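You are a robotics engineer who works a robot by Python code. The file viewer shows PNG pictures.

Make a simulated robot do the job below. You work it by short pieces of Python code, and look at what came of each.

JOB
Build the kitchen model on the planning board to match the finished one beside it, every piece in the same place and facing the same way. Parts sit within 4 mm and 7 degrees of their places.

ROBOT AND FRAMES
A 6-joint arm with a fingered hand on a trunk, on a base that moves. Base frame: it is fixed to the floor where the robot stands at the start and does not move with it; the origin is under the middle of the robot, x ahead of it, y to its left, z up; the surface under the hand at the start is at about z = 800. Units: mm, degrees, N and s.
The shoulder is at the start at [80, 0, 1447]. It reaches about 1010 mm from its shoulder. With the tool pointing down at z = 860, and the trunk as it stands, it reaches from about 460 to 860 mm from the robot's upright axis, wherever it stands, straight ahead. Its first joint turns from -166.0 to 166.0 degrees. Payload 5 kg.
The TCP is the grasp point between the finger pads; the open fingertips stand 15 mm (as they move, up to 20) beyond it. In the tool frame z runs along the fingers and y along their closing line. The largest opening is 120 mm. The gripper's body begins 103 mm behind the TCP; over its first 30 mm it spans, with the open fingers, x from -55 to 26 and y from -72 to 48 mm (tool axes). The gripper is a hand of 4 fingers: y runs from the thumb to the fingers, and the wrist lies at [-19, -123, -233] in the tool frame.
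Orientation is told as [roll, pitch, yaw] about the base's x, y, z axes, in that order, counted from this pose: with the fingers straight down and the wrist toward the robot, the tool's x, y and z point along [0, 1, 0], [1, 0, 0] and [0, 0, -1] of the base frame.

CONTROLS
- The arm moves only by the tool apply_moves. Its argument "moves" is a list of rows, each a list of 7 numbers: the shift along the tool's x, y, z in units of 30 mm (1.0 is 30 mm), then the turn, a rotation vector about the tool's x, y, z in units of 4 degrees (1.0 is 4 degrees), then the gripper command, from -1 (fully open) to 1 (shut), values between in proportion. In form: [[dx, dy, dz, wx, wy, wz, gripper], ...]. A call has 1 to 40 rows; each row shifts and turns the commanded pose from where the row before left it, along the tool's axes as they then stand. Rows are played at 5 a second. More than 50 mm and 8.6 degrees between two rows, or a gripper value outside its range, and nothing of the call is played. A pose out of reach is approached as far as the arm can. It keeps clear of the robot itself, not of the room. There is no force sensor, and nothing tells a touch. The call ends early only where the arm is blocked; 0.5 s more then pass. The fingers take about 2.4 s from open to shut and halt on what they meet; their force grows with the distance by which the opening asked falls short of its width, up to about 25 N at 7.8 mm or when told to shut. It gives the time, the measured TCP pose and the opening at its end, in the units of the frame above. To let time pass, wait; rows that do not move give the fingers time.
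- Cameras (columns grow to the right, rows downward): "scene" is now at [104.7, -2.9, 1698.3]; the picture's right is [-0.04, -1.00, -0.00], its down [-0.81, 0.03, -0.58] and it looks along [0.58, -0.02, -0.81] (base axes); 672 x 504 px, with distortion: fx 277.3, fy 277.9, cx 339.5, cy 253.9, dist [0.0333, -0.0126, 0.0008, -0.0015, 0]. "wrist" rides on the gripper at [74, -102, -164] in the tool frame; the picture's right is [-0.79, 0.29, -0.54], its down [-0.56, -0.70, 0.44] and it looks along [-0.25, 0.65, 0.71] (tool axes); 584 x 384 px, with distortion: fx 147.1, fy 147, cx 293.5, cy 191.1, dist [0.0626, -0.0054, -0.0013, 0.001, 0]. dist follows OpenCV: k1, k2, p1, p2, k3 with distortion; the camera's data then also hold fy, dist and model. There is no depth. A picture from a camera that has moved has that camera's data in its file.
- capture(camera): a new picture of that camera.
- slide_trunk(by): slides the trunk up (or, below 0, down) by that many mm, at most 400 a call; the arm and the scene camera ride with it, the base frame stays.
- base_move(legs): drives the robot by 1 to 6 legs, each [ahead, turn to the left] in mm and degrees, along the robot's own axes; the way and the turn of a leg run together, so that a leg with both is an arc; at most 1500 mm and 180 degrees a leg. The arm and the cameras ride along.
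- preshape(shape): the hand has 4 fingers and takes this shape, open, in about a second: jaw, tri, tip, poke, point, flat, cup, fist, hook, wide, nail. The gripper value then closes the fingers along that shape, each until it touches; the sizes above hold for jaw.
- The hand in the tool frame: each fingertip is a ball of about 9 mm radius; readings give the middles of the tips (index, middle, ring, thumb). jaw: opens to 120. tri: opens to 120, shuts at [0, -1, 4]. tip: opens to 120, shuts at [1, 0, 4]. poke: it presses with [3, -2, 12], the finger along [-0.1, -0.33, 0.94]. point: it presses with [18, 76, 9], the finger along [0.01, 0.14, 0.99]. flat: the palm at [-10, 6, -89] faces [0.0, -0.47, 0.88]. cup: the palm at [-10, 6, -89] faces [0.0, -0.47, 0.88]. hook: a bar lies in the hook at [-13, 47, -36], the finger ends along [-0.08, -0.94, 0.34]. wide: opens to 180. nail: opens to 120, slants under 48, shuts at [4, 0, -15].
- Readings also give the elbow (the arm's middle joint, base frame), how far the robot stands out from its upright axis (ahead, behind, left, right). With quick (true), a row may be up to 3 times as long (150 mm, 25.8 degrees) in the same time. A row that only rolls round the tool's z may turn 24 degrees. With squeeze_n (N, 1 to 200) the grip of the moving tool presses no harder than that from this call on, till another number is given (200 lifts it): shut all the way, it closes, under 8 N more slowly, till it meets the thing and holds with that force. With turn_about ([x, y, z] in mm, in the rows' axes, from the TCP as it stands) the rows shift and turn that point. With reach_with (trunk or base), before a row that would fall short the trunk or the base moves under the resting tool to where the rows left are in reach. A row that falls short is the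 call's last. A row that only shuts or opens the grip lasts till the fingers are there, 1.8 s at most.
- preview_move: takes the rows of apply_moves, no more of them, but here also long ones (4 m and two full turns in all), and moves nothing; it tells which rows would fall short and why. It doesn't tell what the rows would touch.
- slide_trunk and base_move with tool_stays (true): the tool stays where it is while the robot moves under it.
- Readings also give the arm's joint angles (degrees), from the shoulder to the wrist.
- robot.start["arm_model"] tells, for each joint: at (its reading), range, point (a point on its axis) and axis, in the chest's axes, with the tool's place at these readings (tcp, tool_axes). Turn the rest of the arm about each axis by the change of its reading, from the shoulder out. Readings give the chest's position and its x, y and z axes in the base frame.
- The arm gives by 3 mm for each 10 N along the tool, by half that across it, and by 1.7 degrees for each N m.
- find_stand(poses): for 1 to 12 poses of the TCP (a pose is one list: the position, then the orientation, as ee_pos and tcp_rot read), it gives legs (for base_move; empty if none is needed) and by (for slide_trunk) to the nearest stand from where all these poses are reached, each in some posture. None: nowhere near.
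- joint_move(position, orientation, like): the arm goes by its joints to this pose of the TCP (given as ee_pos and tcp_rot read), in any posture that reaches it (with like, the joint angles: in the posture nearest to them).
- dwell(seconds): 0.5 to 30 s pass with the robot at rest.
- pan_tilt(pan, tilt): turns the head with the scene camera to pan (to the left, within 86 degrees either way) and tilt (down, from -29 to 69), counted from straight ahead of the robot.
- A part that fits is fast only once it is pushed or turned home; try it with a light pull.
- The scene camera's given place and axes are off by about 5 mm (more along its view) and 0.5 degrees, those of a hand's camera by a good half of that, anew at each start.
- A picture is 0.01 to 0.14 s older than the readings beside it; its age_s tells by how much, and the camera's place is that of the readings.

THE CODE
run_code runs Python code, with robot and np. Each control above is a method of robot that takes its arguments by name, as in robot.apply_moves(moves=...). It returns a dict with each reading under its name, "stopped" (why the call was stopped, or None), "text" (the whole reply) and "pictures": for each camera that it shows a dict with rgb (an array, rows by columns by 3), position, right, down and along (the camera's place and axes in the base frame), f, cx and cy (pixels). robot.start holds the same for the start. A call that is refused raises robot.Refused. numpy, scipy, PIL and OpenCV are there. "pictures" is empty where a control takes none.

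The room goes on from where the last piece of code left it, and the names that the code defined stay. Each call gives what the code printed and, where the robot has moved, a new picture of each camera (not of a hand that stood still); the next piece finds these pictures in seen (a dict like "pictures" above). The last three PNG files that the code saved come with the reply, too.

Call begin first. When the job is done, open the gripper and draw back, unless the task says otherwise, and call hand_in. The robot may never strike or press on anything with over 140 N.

Request:
begin()

```text
The code runs in /workdir/runs/start0.
t: 0.0
ee_pos: [487.1, -305.1, 1108.6]
tcp_rot: [0.0, 0.0, 0.0]
finger_gap: 119.5
shape: jaw
fingertips: [[7.8, 68.1, 3.7], [-14.5, 68.9, 5.5], [-36.4, 69.2, 0.5], [-0.8, -69.6, 1.9]]
joint angles: [48.8, 23.6, 0.0, 120.1, 29.7, -114.1, -29.3]
elbow: [212.1, -147.2, 1089.7]
trunk travel left (down, up): [-726.0, 114.0]
robot x, y, heading: [-0.6, 0.8, 0.0]
stands out: [579.0, 296.0, 338.0, 379.0]
chest position: [0.7, 0.2, 1446.8]
chest axes: [[1.0, 0.0, -0.0001], [0.0, 1.0, 0.0001], [0.0001, -0.0001, 1.0]]
head pan, tilt: [-2.0, 54.5]
at 0 s; pictures: scene, wrist
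```

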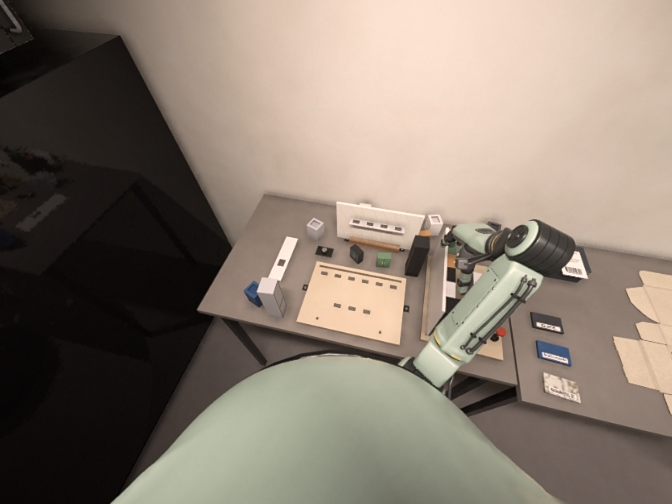

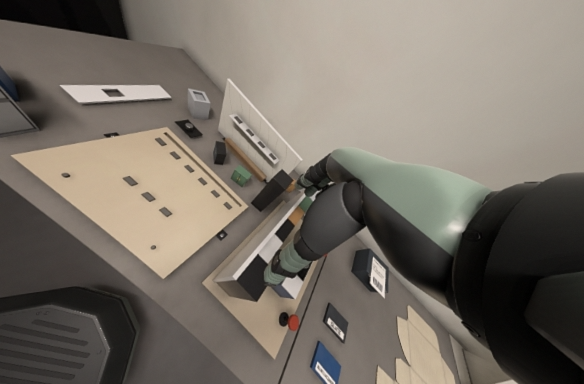

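```python
from PIL import Image
import cv2, os
print(os.getcwd())
s=robot.start
for k,v in s.items():
    if k!='pictures': print(k, v)
for c,p in s['pictures'].items():
    print(c,{k:(v if k!='rgb' else v.shape) for k,v in p.items()})
def crop(p,box,sc,name):
    im=Image.fromarray(p['rgb']).crop(box)
    im=im.resize((int(im.width*sc),int(im.height*sc)),Image.LANCZOS)
    im.save(name)
crop(s['pictures']['scene'],(220,180,540,380),4,'a.png')
crop(s['pictures']['wrist'],(0,40,400,380),3,'b.png')
```

```text
/workdir/runs/start0
stopped None
text t: 0.0
ee_pos: [487.1, -305.1, 1108.6]
tcp_rot: [0.0, 0.0, 0.0]
finger_gap: 119.5
shape: jaw
fingertips: [[7.8, 68.1, 3.7], [-14.5, 68.9, 5.5], [-36.4, 69.2, 0.5], [-0.8, -69.6, 1.9]]
joint angles: [48.8, 23.6, 0.0, 120.1, 29.7, -114.1, -29.3]
elbow: [212.1, -147.2, 1089.7]
trunk travel left (down, up): [-726.0, 114.0]
robot x, y, heading: [-0.6, 0.8, 0.0]
stands out: [579.0, 296.0, 338.0, 379.0]
chest position: [0.7, 0.2, 1446.8]
chest axes: [[1.0, 0.0, -0.0001], [0.0, 1.0, 0.0001], [0.0001, -0.0001, 1.0]]
head pan, tilt: [-2.0, 54.5]
t 0.0
ee_pos [487.1, -305.1, 1108.6]
tcp_rot [0.0, 0.0, 0.0]
finger_gap 119.5
shape jaw
fingertips [[7.8, 68.1, 3.7], [-14.5, 68.9, 5.5], [-36.4, 69.2, 0.5], [-0.8, -69.6, 1.9]]
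joint angles [48.8, 23.6, 0.0, 120.1, 29.7, -114.1, -29.3]
elbow [212.1, -147.2, 1089.7]
trunk travel left (down, up) [-726.0, 114.0]
robot x, y, heading [-0.6, 0.8, 0.0]
stands out [579.0, 296.0, 338.0, 379.0]
chest position [0.7, 0.2, 1446.8]
chest axes [[1.0, 0.0, -0.0001], [0.0, 1.0, 0.0001], [0.0001, -0.0001, 1.0]]
head pan, tilt [-2.0, 54.5]
arm_model {'at': [48.81, 23.61, 0.0, 120.06, 29.71, -114.12, -29.26], 'range': [[-164.0, 164.0], [-66.0, 124.0], [0.0, 0.0], [2.0, 147.0], [-164.0, 164.0], [-115.0, 115.0], [-172.0, 172.0]], 'point': [[79.9, 0.2, 105.1], [79.9, 0.2, 0.1], [112.1, -36.7, -111.8], [210.7, -149.3, -357.4], [273.7, -221.2, -292.7], [363.8, -324.2, -106.5], [405.9, -324.3, -162.4]], 'axis': [[0.0001, -0.0001, -1.0], [-0.7525, -0.6586, 0.0], [0.0, 0.0, 0.0], [-0.7525, -0.6586, 0.0], [0.3901, -0.4457, 0.8057], [-0.3906, -0.8725, -0.2935], [0.6016, -0.0006, -0.7988]], 'slides': [False, False, False, False, False, False, False], 'tcp': [486.7, -304.9, -339.5], 'tool_axes': [[0.0001, 1.0, -0.0006], [1.0, -0.0001, -0.0003], [-0.0003, -0.0006, -1.0]]}
scene {'position': array([ 104.7,   -2.9, 1698.3]), 'right': array([-3.540e-02, -9.994e-01, -1.000e-04]), 'down': array([-0.8137,  0.0288, -0.5805]), 'along': array([ 0.5802, -0.0204, -0.8142]), 'f': 277.3, 'cx': 339.5, 'cy': 253.9, 'fy': 277.9, 'dist': array([ 0.0333, -0.0126,  0.0008, -0.0015,  0.    ]), 'model': 'radial', 'age_s': 0.097, 'rgb': (504, 672, 3)}
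wrist {'position': array([ 385.4, -231.3, 1270.8]), 'right': array([ 0.2878, -0.7892,  0.5425]), 'down': array([-0.701 , -0.5596, -0.4422]), 'along': array([ 0.6526, -0.253 , -0.7142]), 'f': 147.1, 'cx': 293.5, 'cy': 191.1, 'fy': 147.0, 'dist': array([ 0.0626, -0.0054, -0.0013,  0.001 ,  0.    ]), 'model': 'radial', 'age_s': 0.111, 'rgb': (384, 584, 3)}
at 0 s; pictures: a.png, b.png
```

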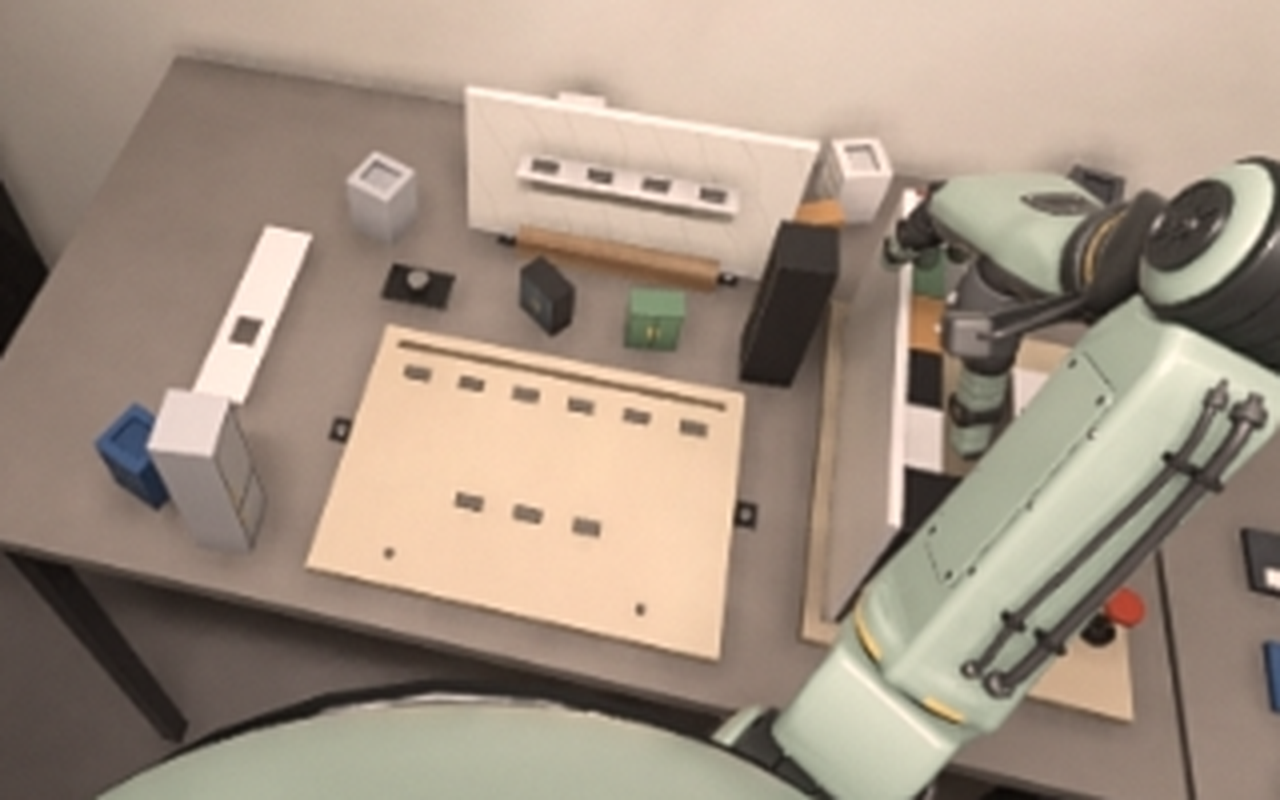

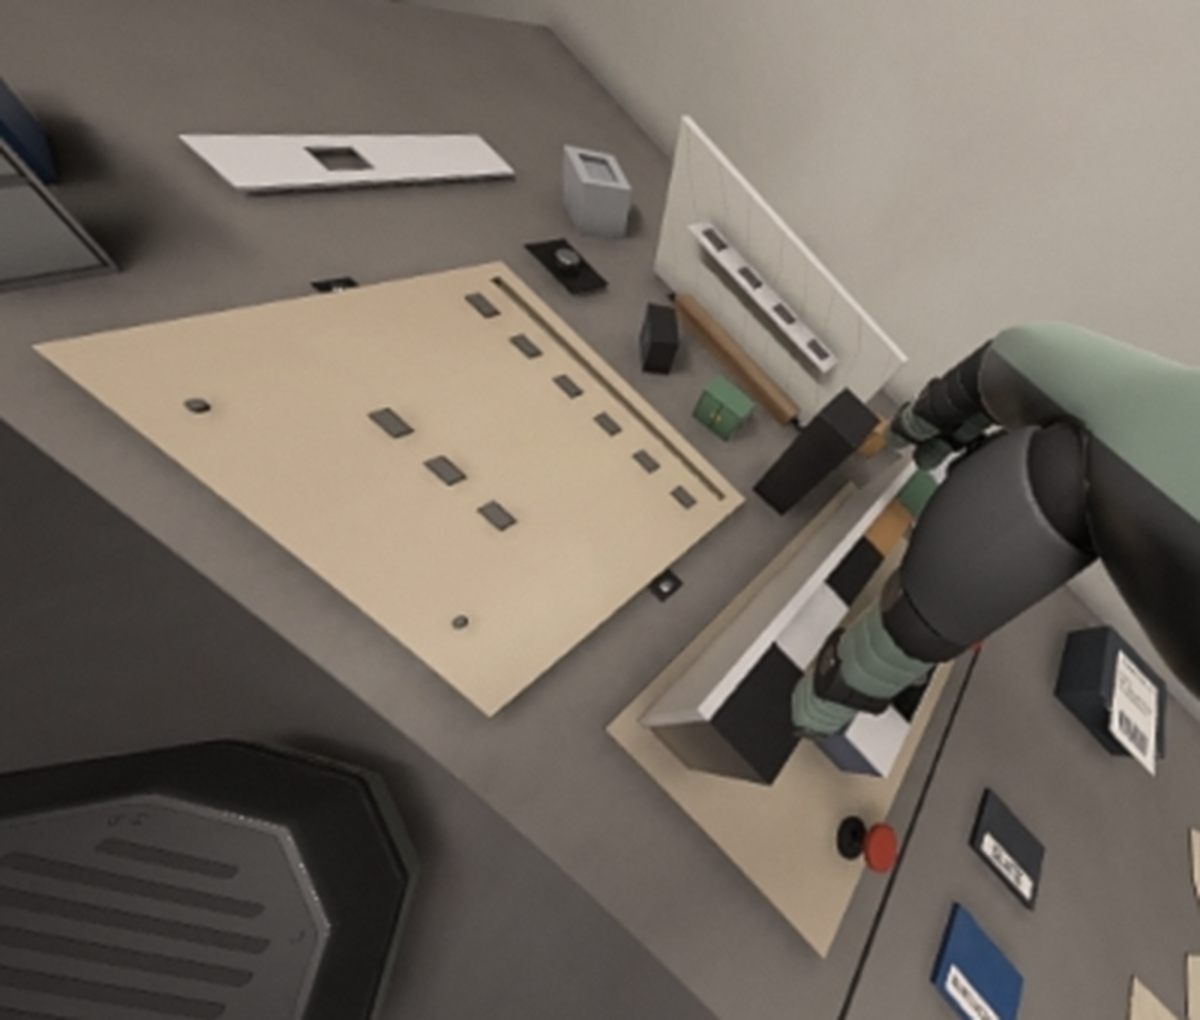

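```python
lib = r'''
import numpy as np, cv2, pickle
from PIL import Image, ImageDraw
from scipy.spatial.transform import Rotation as Rot
R0=np.array([[0,1,0],[1,0,0],[0,0,-1.]]).T
def rpy2R(r): return Rot.from_euler('xyz',r,degrees=True).as_matrix()@R0
def R2rpy(R): return Rot.from_matrix(R@R0.T).as_euler('xyz',degrees=True)
def K(p): return np.array([[p['f'],0,p['cx']],[0,p.get('fy',p['f']),p['cy']],[0,0,1.]])
def camR(p):
    M=np.array([p['right'],p['down'],p['along']],float)
    u,_,vt=np.linalg.svd(M); return u@vt
def ray(p,uv):
    uv=np.array(uv,float).reshape(-1,1,2)
    n=cv2.undistortPointsIter(uv,K(p),np.array(p['dist'],float),None,None,(3,100,1e-10)).reshape(-1,2)
    d=np.c_[n,np.ones(len(n))]@camR(p)
    return d/np.linalg.norm(d,axis=1,keepdims=True)
def onz(p,uv,z):
    d=ray(p,uv); o=np.array(p['position'],float)
    t=(z-o[2])/d[:,2]
    r=o+d*t[:,None]
    return r[0] if np.ndim(uv)==1 else r
def proj(p,X):
    X=np.array(X,float); one=X.ndim==1
    Xc=(X.reshape(-1,3)-np.array(p['position']))@camR(p).T
    x=Xc[:,0]/Xc[:,2]; y=Xc[:,1]/Xc[:,2]
    k1,k2,p1,p2,k3=p['dist']; r2=x*x+y*y; f=1+k1*r2+k2*r2*r2+k3*r2**3
    xd=x*f+2*p1*x*y+p2*(r2+2*x*x); yd=y*f+p1*(r2+2*y*y)+2*p2*x*y
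    uv=np.c_[p['f']*xd+p['cx'],p.get('fy',p['f'])*yd+p['cy']]
    return uv[0] if one else uv
def tri(obs):
    A=np.zeros((3,3));b=np.zeros(3);L=[]
    for p,uv in obs:
        d=ray(p,uv)[0];o=np.array(p['position']);M=np.eye(3)-np.outer(d,d);A+=M;b+=M@o;L.append((M,o))
    X=np.linalg.solve(A,b)
    return X,[round(float(np.linalg.norm(M@(X-o))),1) for M,o in L]
def crop(p,box,sc,name,grid=0,pts=None,segs=None,gam=1.0):
    a=p['rgb']
    if gam!=1: a=(255*(a/255.)**gam).astype(np.uint8)
    im=Image.fromarray(a).crop(box)
    im=im.resize((int(im.width*sc),int(im.height*sc)),Image.BICUBIC)
    d=ImageDraw.Draw(im)
    T=lambda uv:((uv[0]-box[0]+.5)*sc,(uv[1]-box[1]+.5)*sc)
    if grid:
        for u in range(-(-box[0]//grid)*grid,box[2],grid):
            x=T((u,0))[0]; d.line([(x,0),(x,8)],fill=(255,255,0)); d.text((x+2,8),str(u),fill=(255,255,0))
        for v in range(-(-box[1]//grid)*grid,box[3],grid):
            y=T((0,v))[1]; d.line([(0,y),(8,y)],fill=(255,255,0)); d.text((10,y-5),str(v),fill=(255,255,0))
    if pts is not None:
        for X in pts:
            x,y=T(proj(p,X)); d.ellipse([x-2,y-2,x+2,y+2],fill=(255,0,0))
    if segs is not None:
        for a_,b_ in segs:
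            P=proj(p,np.linspace(a_,b_,8)); d.line([T(q) for q in P],fill=(255,0,0))
    if name: im.save(name)
    return im
'''
open('lib.py','w').write(lib); exec(lib)
p=robot.start['pictures']['scene']
def c4(x,y): return (220+x/4-.5,180+y/4-.5)
for n,q in dict(tbl_fl=(0,545),tbl_bl=(178,58),tbl_fr=(1180,800),b_fl=(307,567),b_fr=(718,657),b_br=(744,392),b_bl=(388,325),m_bl=(803,638),m_fl=(1132,718),fridge=(248,551),green=(650,349),tall=(790,385),rackL=(505,240),rackR=(728,280)).items():
    print(n,onz(p,c4(*q),800).round(0))
help(robot.apply_moves)
print([a for a in dir(robot) if not a.startswith('_')])
```

```text
tbl_fl [501. 392. 800.]
tbl_bl [1101.  315.  800.]
tbl_fr [ 269. -531.  800.]
b_fl [471. 131. 800.]
b_fr [ 384. -205.  800.]
b_br [ 628. -269.  800.]
b_bl [715.  66. 800.]
m_bl [ 397. -276.  800.]
m_fl [ 328. -518.  800.]
fridge [487. 181. 800.]
green [ 678. -187.  800.]
tall [ 634. -313.  800.]
rackL [817. -54. 800.]
rackR [ 758. -275.  800.]
Help on function call in module __main__:

call(**given)

['Refused', 'start']
at 0 s; pictures: none, as the robot has not moved
```

```python
lib2=r'''
S={'r':robot.start,'g':-1.0}
PICS={}
def upd(r,show=True):
    if 'ee_pos' in r: S['r']=r
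    if show: print('t',r.get('t'),'pos',r.get('ee_pos'),'rot',r.get('tcp_rot'),'gap',r.get('finger_gap'),'J',r.get('joint angles'),'elb',r.get('elbow'),'chestz',r.get('chest position',[0,0,0])[2],'STOP:' if r.get('stopped') else '',r.get('stopped') or '')
    return r
def pose(): return np.array(S['r']['ee_pos'],float), rpy2R(S['r']['tcp_rot'])
def mkrows(p0,Ra,p1,Rb,g,step=40,astep=7.5):
    p0=np.array(p0,float);p1=np.array(p1,float)
    rv=Rot.from_matrix(Ra.T@Rb).as_rotvec()
    n=int(max(1,np.ceil(np.linalg.norm(p1-p0)/step),np.ceil(np.degrees(np.linalg.norm(rv))/astep)))
    rows=[];R=Ra.copy();dR=Rot.from_rotvec(rv/n).as_matrix()
    for i in range(n):
        rows.append([float(x) for x in list(R.T@(p1-p0)/n/30)+list(np.degrees(rv/n)/4)+[g]])
        R=R@dR
    return rows
def asR(R,cur):
    if R is None: return cur
    R=np.array(R,float)
    return rpy2R(R) if R.shape==(3,) else R
def go(p1,R=None,g=None,step=40,astep=7.5,show=True,**kw):
    p0,Ra=pose(); Rb=asR(R,Ra)
    if p1 is None: p1=p0
    if g is not None: S['g']=float(g)
    rows=mkrows(p0,Ra,p1,Rb,S['g'],step,astep)
    for i in range(0,len(rows),40):
        r=upd(robot.apply_moves(moves=rows[i:i+40],**kw),show)
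        if r.get('stopped'): break
    return r
def pv(p1,R=None):
    p0,Ra=pose(); Rb=asR(R,Ra)
    rows=mkrows(p0,Ra,p1,Rb,S['g'],40,7.5)
    if len(rows)>40: rows=mkrows(p0,Ra,p1,Rb,S['g'],80,15)
    r=robot.preview_move(moves=rows); print(r['text']); return r
def cap(c,name=None):
    r=robot.capture(camera=c); p=r['pictures'][c]
    p['tcp']=pose()
    if name:
        PICS[name]=p; pickle.dump(p,open(name+'.pkl','wb'))
    return p
'''
open('lib2.py','w').write(lib2); exec(lib2)
PICS['s0']=robot.start['pictures']['scene'];PICS['w0']=robot.start['pictures']['wrist']
pv([450,-550,1150],[0,0,0])
pv([480,-650,1150],[0,0,30])
pv([480,-650,1150],[0,0,-30])
pv([300,-600,1150],[0,0,-40])
```

```text
every row is in reach
fingertips at the last pose, as now bent (base frame): [[518.0, -542.0, 1145.0], [519.0, -564.0, 1144.0], [519.0, -586.0, 1149.0], [381.0, -550.0, 1147.0]]
would fall short: row 9 (row 9: the arm is stretched; short by 38.0 mm and 3.0 degrees; no clear posture reaches the last pose from here; it does with the tool turned by [-26.0, -15.0, 0.0] degrees about the base axes; with reach_with the robot looks for a place from which the rows are in reach)
fingertips at the last pose, as now bent (base frame): [[535.0, -609.0, 1145.0], [546.0, -628.0, 1144.0], [557.0, -647.0, 1149.0], [420.0, -684.0, 1147.0]]
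every row is in reach
fingertips at the last pose, as now bent (base frame): [[543.0, -677.0, 1145.0], [533.0, -697.0, 1144.0], [522.0, -716.0, 1149.0], [420.0, -616.0, 1147.0]]
every row is in reach
fingertips at the last pose, as now bent (base frame): [[357.0, -637.0, 1145.0], [343.0, -655.0, 1144.0], [329.0, -672.0, 1149.0], [247.0, -556.0, 1147.0]]
at 0 s; pictures: scene, wrist
```

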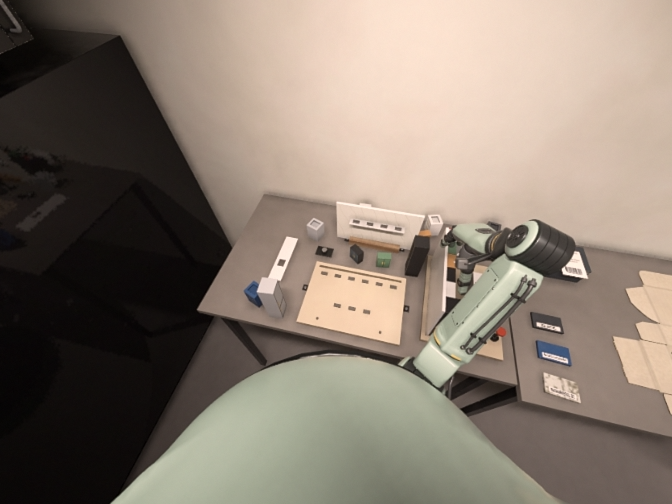

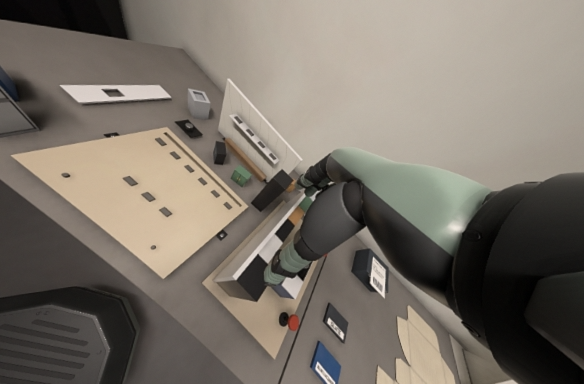

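```python
go([380,-680,1120],[0,0,-30])
p=cap('scene','s1'); w=cap('wrist','w1')
crop(p,(390,190,550,380),6,'a.png',grid=20)
crop(w,(0,0,400,384),3,'b.png',grid=50)
```

```text
t 2.6 pos [378.6, -679.8, 1119.3] rot [0.0, 0.1, -29.9] gap 119.4 J [73.9, 51.7, 0.0, 66.5, 24.7, -89.9, -37.9] elb [175.0, -329.6, 1226.1] chestz 1447.0
at 3 s; pictures: scene, wrist, a.png, b.png
```

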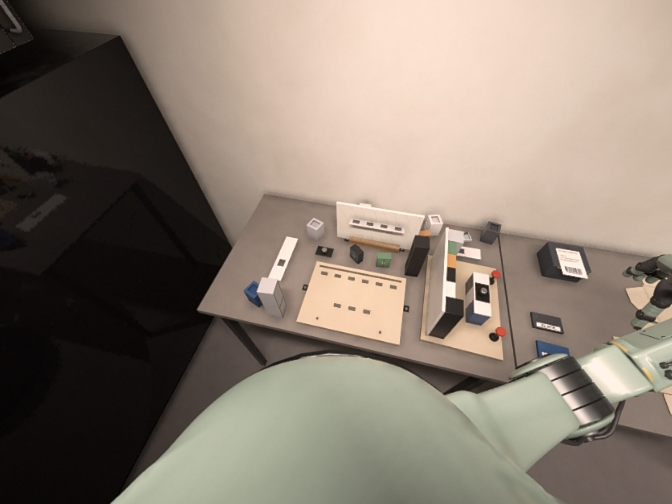

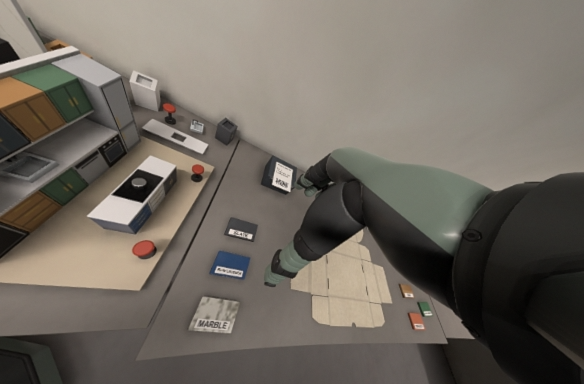

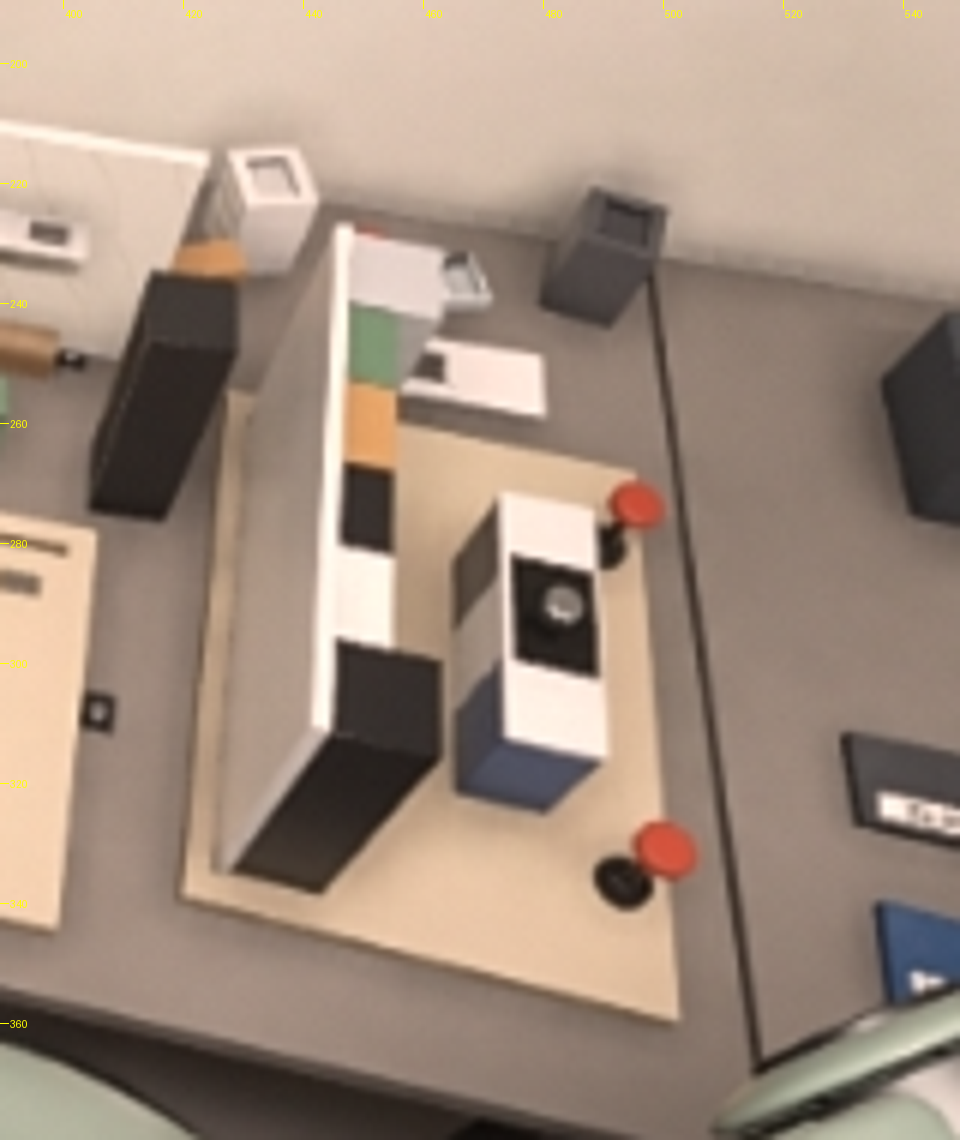

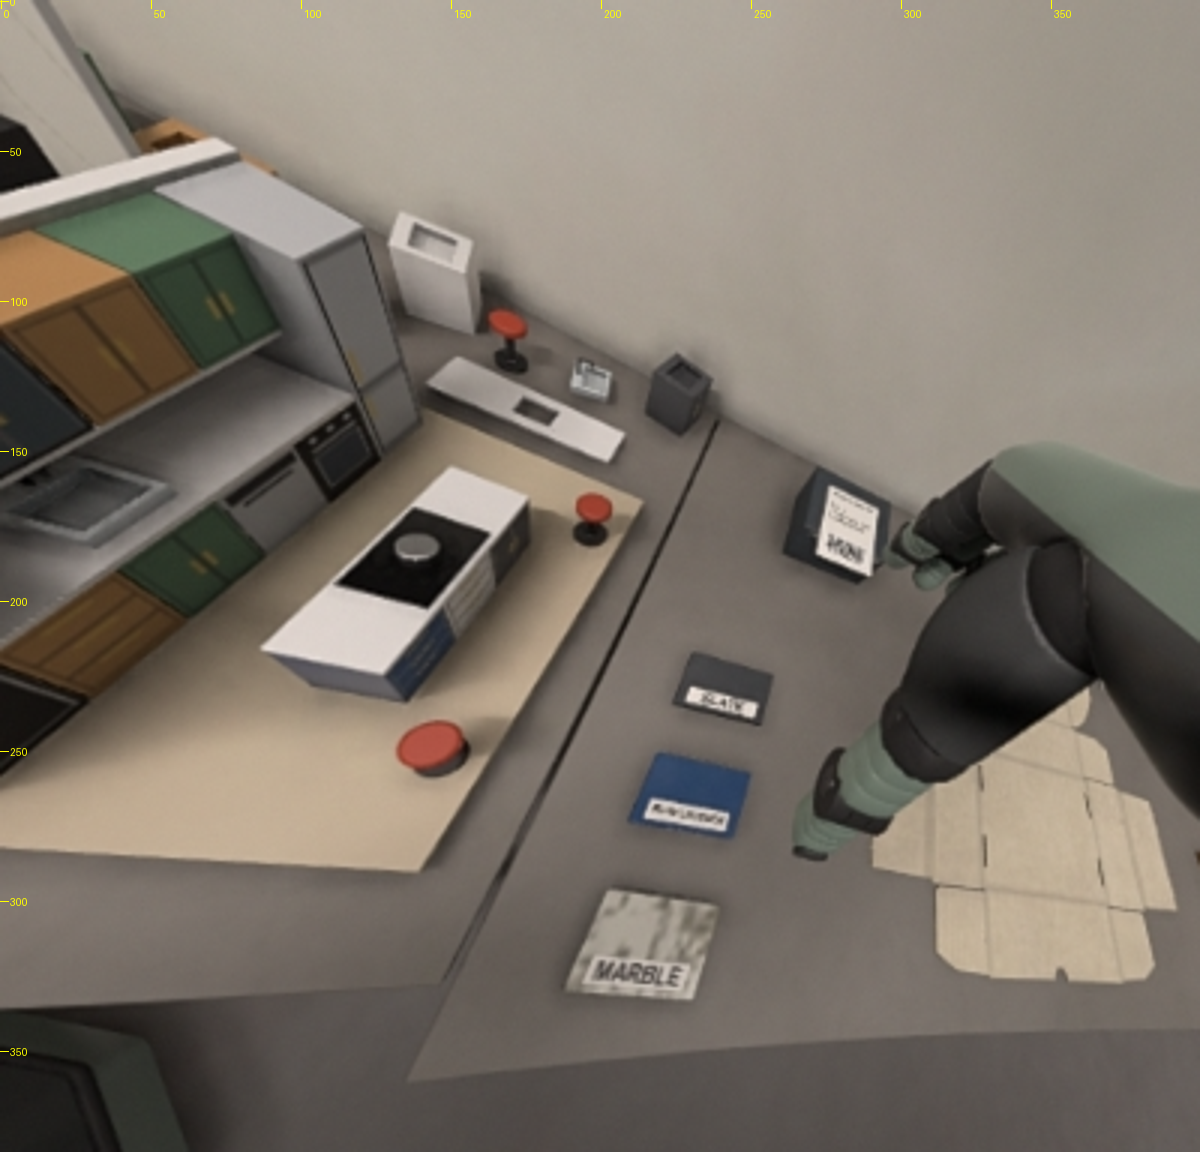

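```python
for P,R in [([450,-640,1000],[0,0,0]),([450,-640,1000],[0,0,15]),([470,-640,960],[0,0,15]),([470,-620,960],[15,0,15])]:
    pv(P,R)
```

```text
every row is in reach
fingertips at the last pose, as now bent (base frame): [[519.0, -633.0, 995.0], [520.0, -655.0, 994.0], [520.0, -677.0, 999.0], [382.0, -640.0, 997.0]]
would fall short: row 6 (row 6: the arm is stretched; short by 20.0 mm and 6.0 degrees; the last pose is in reach with the trunk moved by -100.0 mm; with reach_with the robot looks for a place from which the rows are in reach)
fingertips at the last pose, as now bent (base frame): [[515.0, -615.0, 995.0], [522.0, -636.0, 994.0], [527.0, -658.0, 999.0], [385.0, -658.0, 997.0]]
would fall short: row 5, 6 (row 5: the arm is stretched; short by 16.0 mm and 4.0 degrees; the last pose is in reach with the trunk moved by -150.0 mm; with reach_with the robot looks for a place from which the rows are in reach)
fingertips at the last pose, as now bent (base frame): [[535.0, -616.0, 956.0], [542.0, -637.0, 955.0], [547.0, -658.0, 960.0], [405.0, -658.0, 958.0]]
would fall short: row 5, 6, 7 (row 5: the arm is stretched; short by 28.0 mm and 7.0 degrees; no clear posture reaches the last pose from here; with reach_with the robot looks for a place from which the rows are in reach)
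fingertips at the last pose, as now bent (base frame): [[535.0, -595.0, 957.0], [541.0, -615.0, 951.0], [547.0, -636.0, 950.0], [405.0, -638.0, 957.0]]
at 3 s; pictures: scene, wrist
```

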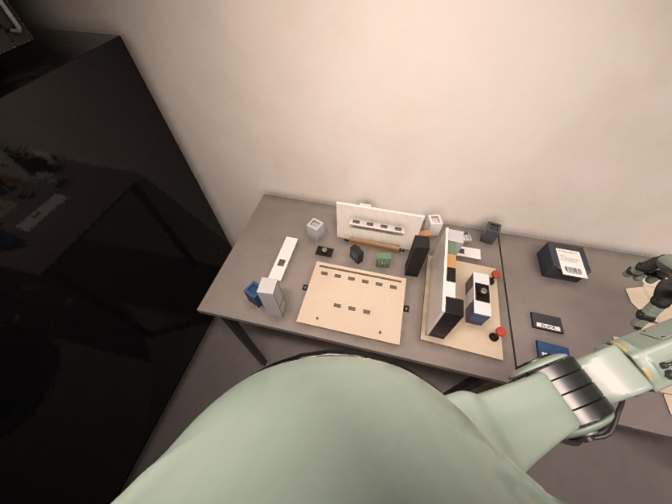

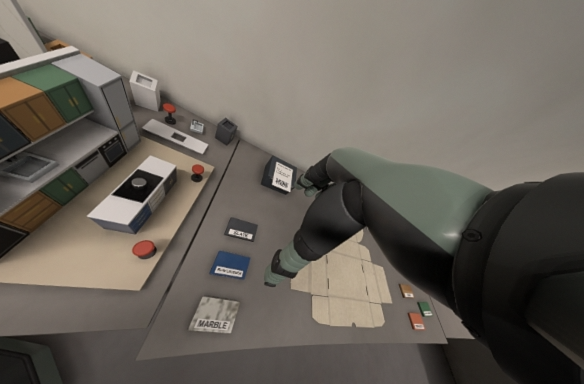

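```python
upd(robot.slide_trunk(by=-150))
r=pv([450,-680,930],[0,0,15])
go([440,-680,930],[0,0,12])
p=cap('scene','s2'); w=cap('wrist','w2')
crop(w,(0,0,300,300),4,'b.png',grid=50,gam=0.8)
crop(p,(200,150,560,400),3.5,'a.png',grid=20)
```

```text
t 5.0 pos [380.0, -680.6, 968.4] rot [-0.1, 0.0, -29.9] gap 119.4 J [73.9, 51.8, 0.0, 66.4, 24.7, -89.8, -37.9] elb [176.5, -329.3, 1075.3] chestz 1296.5  
would fall short: row 5, 6 (row 5: the arm is stretched; short by 8.0 mm and 5.0 degrees; no clear posture reaches the last pose from here; it does with the tool turned by [-29.0, -8.0, 0.0] degrees about the base axes; with reach_with the robot looks for a place from which the rows are in reach)
fingertips at the last pose, as now bent (base frame): [[513.0, -654.0, 926.0], [520.0, -675.0, 925.0], [526.0, -696.0, 930.0], [383.0, -697.0, 928.0]]
t 6.5 pos [427.3, -680.6, 938.3] rot [-0.1, 0.0, 3.3] gap 119.4 J [72.3, 73.2, 0.0, 15.7, 36.2, -80.4, -79.1] elb [203.7, -380.2, 1216.8] chestz 1296.5
at 7 s; pictures: scene, wrist, b.png, a.png
```

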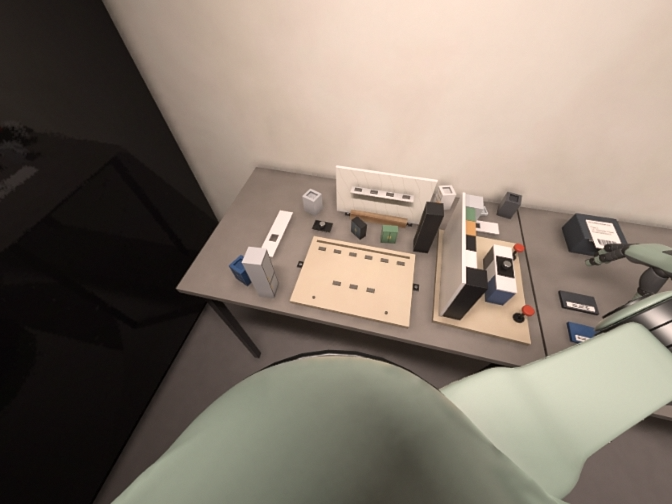

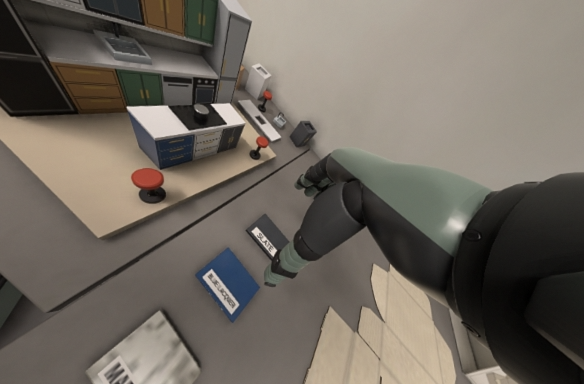

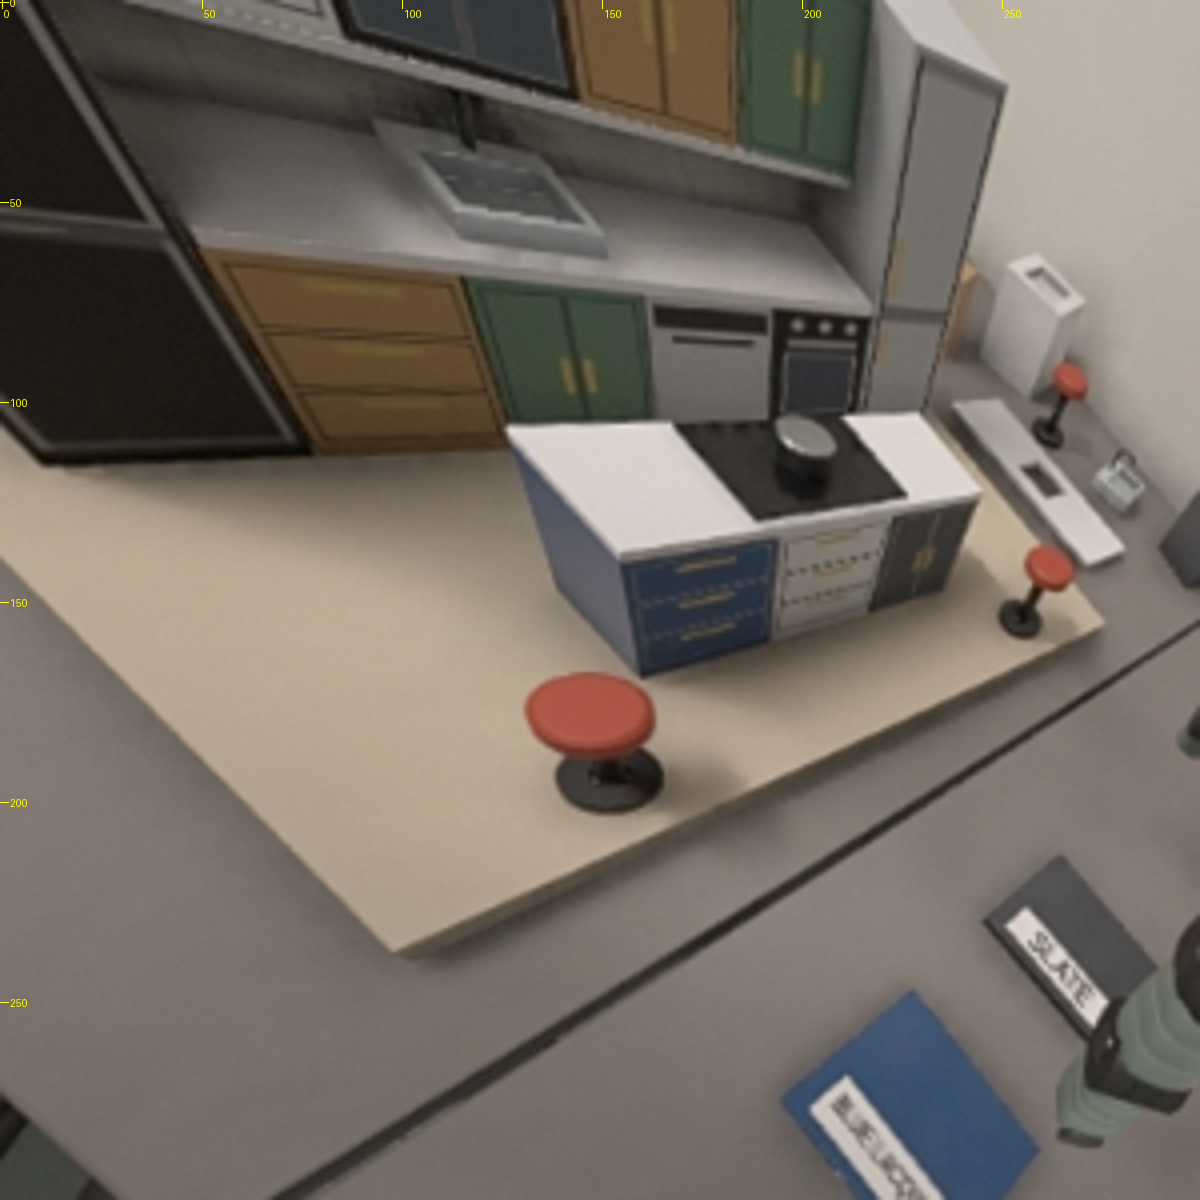

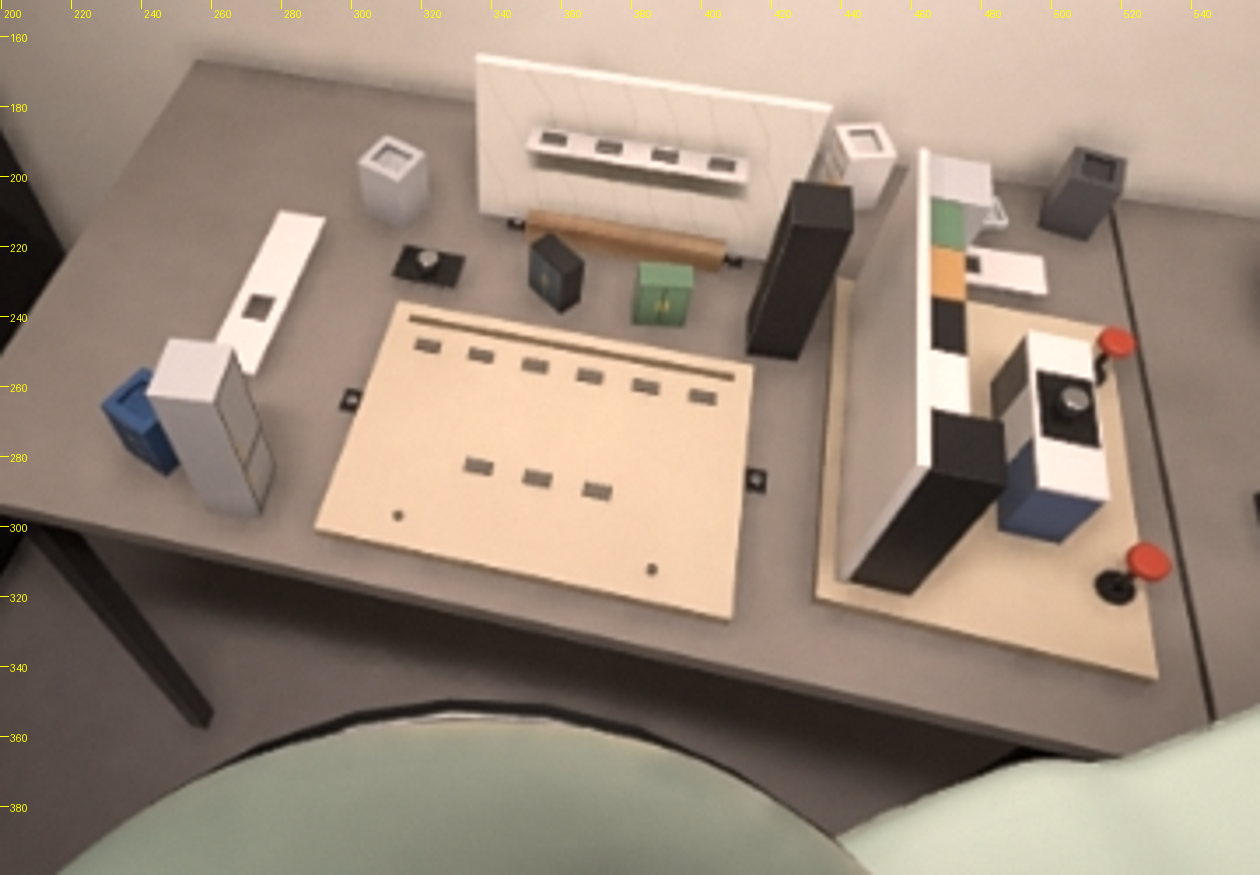

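```python
print(S['r']['text'])
p=PICS['s2']
def c35(x,y): return (200+x/3.5-.5,150+y/3.5-.5)
def height(p,uvb,uvt,z0=800):
    B=onz(p,uvb,z0); d=ray(p,uvt)[0]; o=np.array(p['position'])
    t=((B[:2]-o[:2])@d[:2])/(d[:2]@d[:2]); return B.round(0),(o+t*d).round(0)
print('wall',height(p,c35(480,212),c35(477,57)))
print('tall',height(p,c35(748,355),c35(790,225)))
print('fridge',height(p,c35(260,516),c35(222,403)))
print('dark',height(p,c35(1087,240),c35(1115,185)))
print('grey',height(p,c35(398,230),c35(395,180)))
print('green',height(p,c35(684,325),c35(690,290)))
go([400,-640,1080],[0,0,-10])
w=cap('wrist','w3')
crop(w,(0,0,300,300),4,'b.png',grid=50,gam=0.8)
```

```text
t: 6.5
ee_pos: [427.3, -680.6, 938.3]
tcp_rot: [-0.1, 0.0, 3.3]
finger_gap: 119.4
shape: jaw
fingertips: [[7.8, 68.1, 3.7], [-14.5, 68.9, 5.5], [-36.4, 69.2, 0.5], [-0.8, -69.6, 1.9]]
joint angles: [72.3, 73.2, 0.0, 15.7, 36.2, -80.4, -79.1]
elbow: [203.7, -380.2, 1216.8]
out of reach, approached as far as the arm can: row 5 (row 5: the arm is stretched; short by 3.0 mm and 2.0 degrees)
joints allow a turn about the tool's z of: [0.0, 0.0]
trunk travel left (down, up): [-576.0, 264.0]
robot x, y, heading: [-0.6, 0.8, 0.0]
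stands out: [520.0, 296.0, 338.0, 753.0]
chest position: [-0.2, 0.7, 1296.5]
chest axes: [[1.0, 0.0, -0.0001], [0.0, 1.0, 0.0002], [0.0001, -0.0002, 1.0]]
head pan, tilt: [-2.0, 54.5]
wall (array([838., -18., 800.]), array([838., -17., 996.]))
tall (array([ 641., -268.,  800.]), array([ 643., -264.,  975.]))
fridge (array([488., 179., 800.]), array([491., 174., 970.]))
dark (array([ 775., -644.,  800.]), array([ 781., -637.,  872.]))
grey (array([815.,  69., 800.]), array([815.,  66., 871.]))
green (array([ 679., -212.,  800.]), array([ 680., -210.,  852.]))
t 8.3 pos [400.8, -638.0, 1080.3] rot [-0.3, -0.2, -10.1] gap 119.4 J [72.9, 60.7, 0.0, 67.8, 33.8, -106.2, -46.7] elb [190.0, -359.9, 1129.8] chestz 1296.5
at 8 s; pictures: scene, wrist, b.png
```

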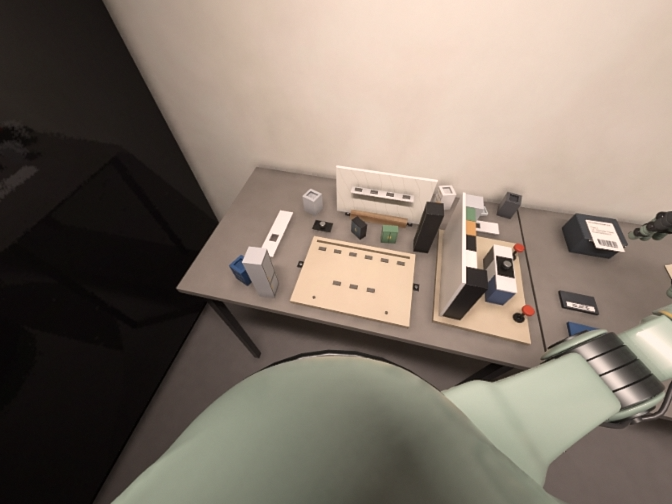

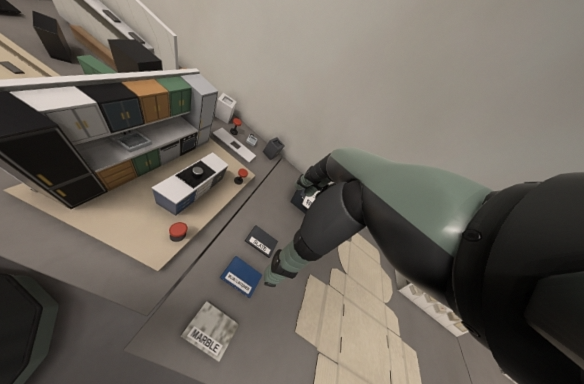

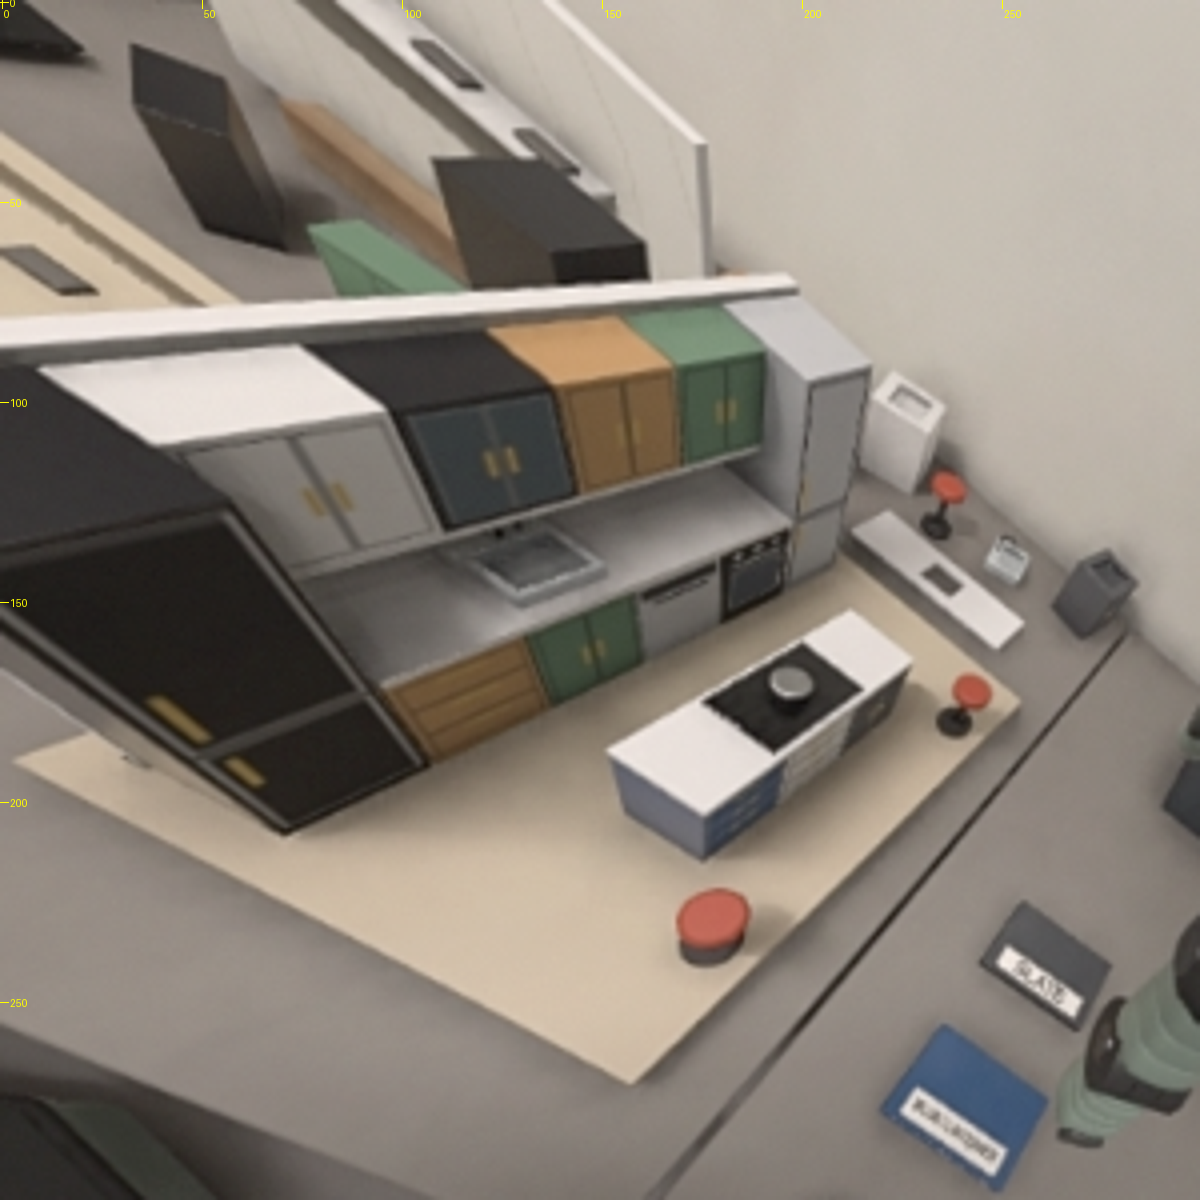

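```python
lib3=r'''
from scipy.optimize import least_squares
AM=robot.start['arm_model']
JI=[0,1,3,4,5,6]
AT=np.array(AM['at'])[JI];RG=np.array(AM['range'])[JI];PT=np.array(AM['point'])[JI];AX=np.array(AM['axis'])[JI]
AX=AX/np.linalg.norm(AX,axis=1,keepdims=True)
def rod(a,t):
    Kx=np.array([[0,-a[2],a[1]],[a[2],0,-a[0]],[-a[1],a[0],0]]); return np.eye(3)+np.sin(t)*Kx+(1-np.cos(t))*Kx@Kx
def fk(q):
    R=np.eye(3);t=np.zeros(3);P=[]
    for i in range(6):
        P.append(R@PT[i]+t)
        Ri=rod(AX[i],np.radians(q[i]-AT[i]))
        t=t+R@(PT[i]-Ri@PT[i]);R=R@Ri
    return R@np.array(AM['tcp'])+t,R@np.array(AM['tool_axes']).T,np.array(P)
def qnow(): return np.array(S['r']['joint angles'])[JI]
def chest(): 
    r=S['r']; return np.array(r['chest position'],float),r['robot x, y, heading'][2]
def ik(P,R,cz=None,q0=None,base=None):
    c,h=chest(); c=c.copy()
    if base is not None: c[:2]=base[:2];h=base[2]
    if cz is not None: c[2]=cz
    R=asR(R,None); H=rod([0,0,1],np.radians(h))
    Pc=H.T@(np.array(P,float)-c);Rc=H.T@R
    if q0 is None:q0=qnow()
    def f(q):
        a,b,_=fk(q); return np.r_[a-Pc,300*Rot.from_matrix(b.T@Rc).as_rotvec()]
    s=least_squares(f,np.clip(q0,RG[:,0]+.01,RG[:,1]-.01),bounds=(RG[:,0],RG[:,1]))
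    pts=fk(s.x)[2]@H.T+c
    return s.x,np.linalg.norm(s.fun),pts
def iks(P,R,cz=None,base=None,q0=None):
    q,e,pts=ik(P,R,cz,q0,base); print(np.round(P),np.round(R2rpy(asR(R,None))),'cz',cz,'q',q.round(0),'err',round(e,1),'elbow',pts[2].round(0),'wrist',pts[4].round(0)); return q,e
'''
open('lib3.py','w').write(lib3); exec(lib3)
print(fk(qnow())[0]+chest()[0],S['r']['ee_pos'])
for cz in (1300,1400):
  for P,R in [([700,-450,1080],[0,0,-30]),([780,-350,1080],[0,0,-25]),([830,-200,1080],[0,0,-15]),([850,0,1080],[0,0,0]),([720,-430,1150],[0,20,-30]),([760,-350,1150],[0,30,-25])]:
    iks(P,R,cz)
```

```text
[ 399.23419297 -636.93741964 1079.58724253] [400.8, -638.0, 1080.3]
[ 700 -450 1080] [  0.   0. -30.] cz 1300 q [ 39.  58.  73.   5. -94.  -7.] err 0.0 elbow [ 365. -229. 1118.] wrist [ 584. -405. 1313.]
[ 780 -350 1080] [  0.   0. -25.] cz 1300 q [ 29.  60.  69.   2. -92.  -3.] err 0.0 elbow [ 406. -177. 1131.] wrist [ 660. -316. 1313.]
[ 830 -200 1080] [  0.   0. -15.] cz 1300 q [ 17.  59.  71.   1. -93.  -1.] err 0.0 elbow [ 433. -105. 1124.] wrist [ 706. -187. 1313.]
[ 850    0 1080] [0. 0. 0.] cz 1300 q [  2.  58.  73.   1. -94.  -1.] err 0.0 elbow [ 446.  -11. 1119.] wrist [ 727.  -19. 1313.]
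[ 720 -430 1150] [  0.  20. -30.] cz 1300 q [ 36.  87.  25.   2. -95.  -5.] err 0.0 elbow [ 411. -237. 1319.] wrist [ 679. -429. 1411.]
[ 760 -350 1150] [  0.  30. -25.] cz 1300 q [ 29.  93.  12.   0. -95.  -3.] err 25.6 elbow [ 434. -193. 1360.] wrist [ 731. -356. 1411.]
[ 700 -450 1080] [  0.   0. -30.] cz 1400 q [ 39.  50.  71.   5. -85.  -8.] err 0.0 elbow [ 342. -211. 1169.] wrist [ 584. -405. 1313.]
[ 780 -350 1080] [  0.   0. -25.] cz 1400 q [ 29.  52.  67.   2. -82.  -3.] err 0.0 elbow [ 383. -164. 1182.] wrist [ 660. -316. 1313.]
[ 830 -200 1080] [  0.   0. -15.] cz 1400 q [ 17.  51.  69.   1. -83.  -1.] err 0.0 elbow [ 406.  -97. 1175.] wrist [ 706. -187. 1313.]
[ 850    0 1080] [0. 0. 0.] cz 1400 q [  2.  50.  71.   1. -84.  -2.] err 0.0 elbow [ 417.  -10. 1169.] wrist [ 727.  -19. 1313.]
[ 720 -430 1150] [  0.  20. -30.] cz 1400 q [ 36.  76.  33.   2. -92.  -5.] err 0.0 elbow [ 408. -234. 1337.] wrist [ 679. -429. 1411.]
[ 760 -350 1150] [  0.  30. -25.] cz 1400 q [ 29.  86.  12.   0. -88.  -4.] err 19.4 elbow [ 438. -195. 1407.] wrist [ 738. -359. 1413.]
at 8 s; pictures: none, as the robot has not moved
```

```python
upd(robot.slide_trunk(by=100))
go([700,-560,1080],[0,0,-38])
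w=cap('wrist','w4'); crop(w,(0,0,330,330),3.5,'a.png',grid=50,gam=0.8)
go([790,-400,1070],[0,0,-25])
w=cap('wrist','w5'); crop(w,(0,0,330,330),3.5,'b.png',grid=50,gam=0.8)
go([840,-200,1070],[0,0,-14])
w=cap('wrist','w6'); crop(w,(0,0,330,330),3.5,'c.png',grid=50,gam=0.8)
```

```text
t 10.0 pos [400.3, -639.9, 1179.6] rot [0.0, -0.2, -10.1] gap 119.4 J [73.0, 60.8, 0.0, 67.2, 34.0, -105.9, -46.7] elb [190.1, -356.2, 1234.6] chestz 1397.9  
t 12.4 pos [697.8, -559.2, 1080.4] rot [-0.3, 0.3, -37.9] gap 119.5 J [44.2, 62.6, 0.0, 45.4, 3.7, -71.5, -6.4] elb [350.4, -263.4, 1244.8] chestz 1397.3  
t 13.9 pos [793.9, -399.7, 1071.1] rot [-0.2, -0.1, -25.2] gap 119.5 J [31.5, 58.0, 0.0, 53.6, 3.8, -74.6, -6.1] elb [396.6, -191.6, 1216.4] chestz 1397.6  
t 15.5 pos [837.9, -202.0, 1070.6] rot [0.4, -0.1, -14.1] gap 119.5 J [16.8, 51.9, 0.0, 66.3, 1.9, -81.2, -2.2] elb [411.2, -101.5, 1180.2] chestz 1397.6
at 15 s; pictures: scene, wrist, a.png, b.png, c.png
```

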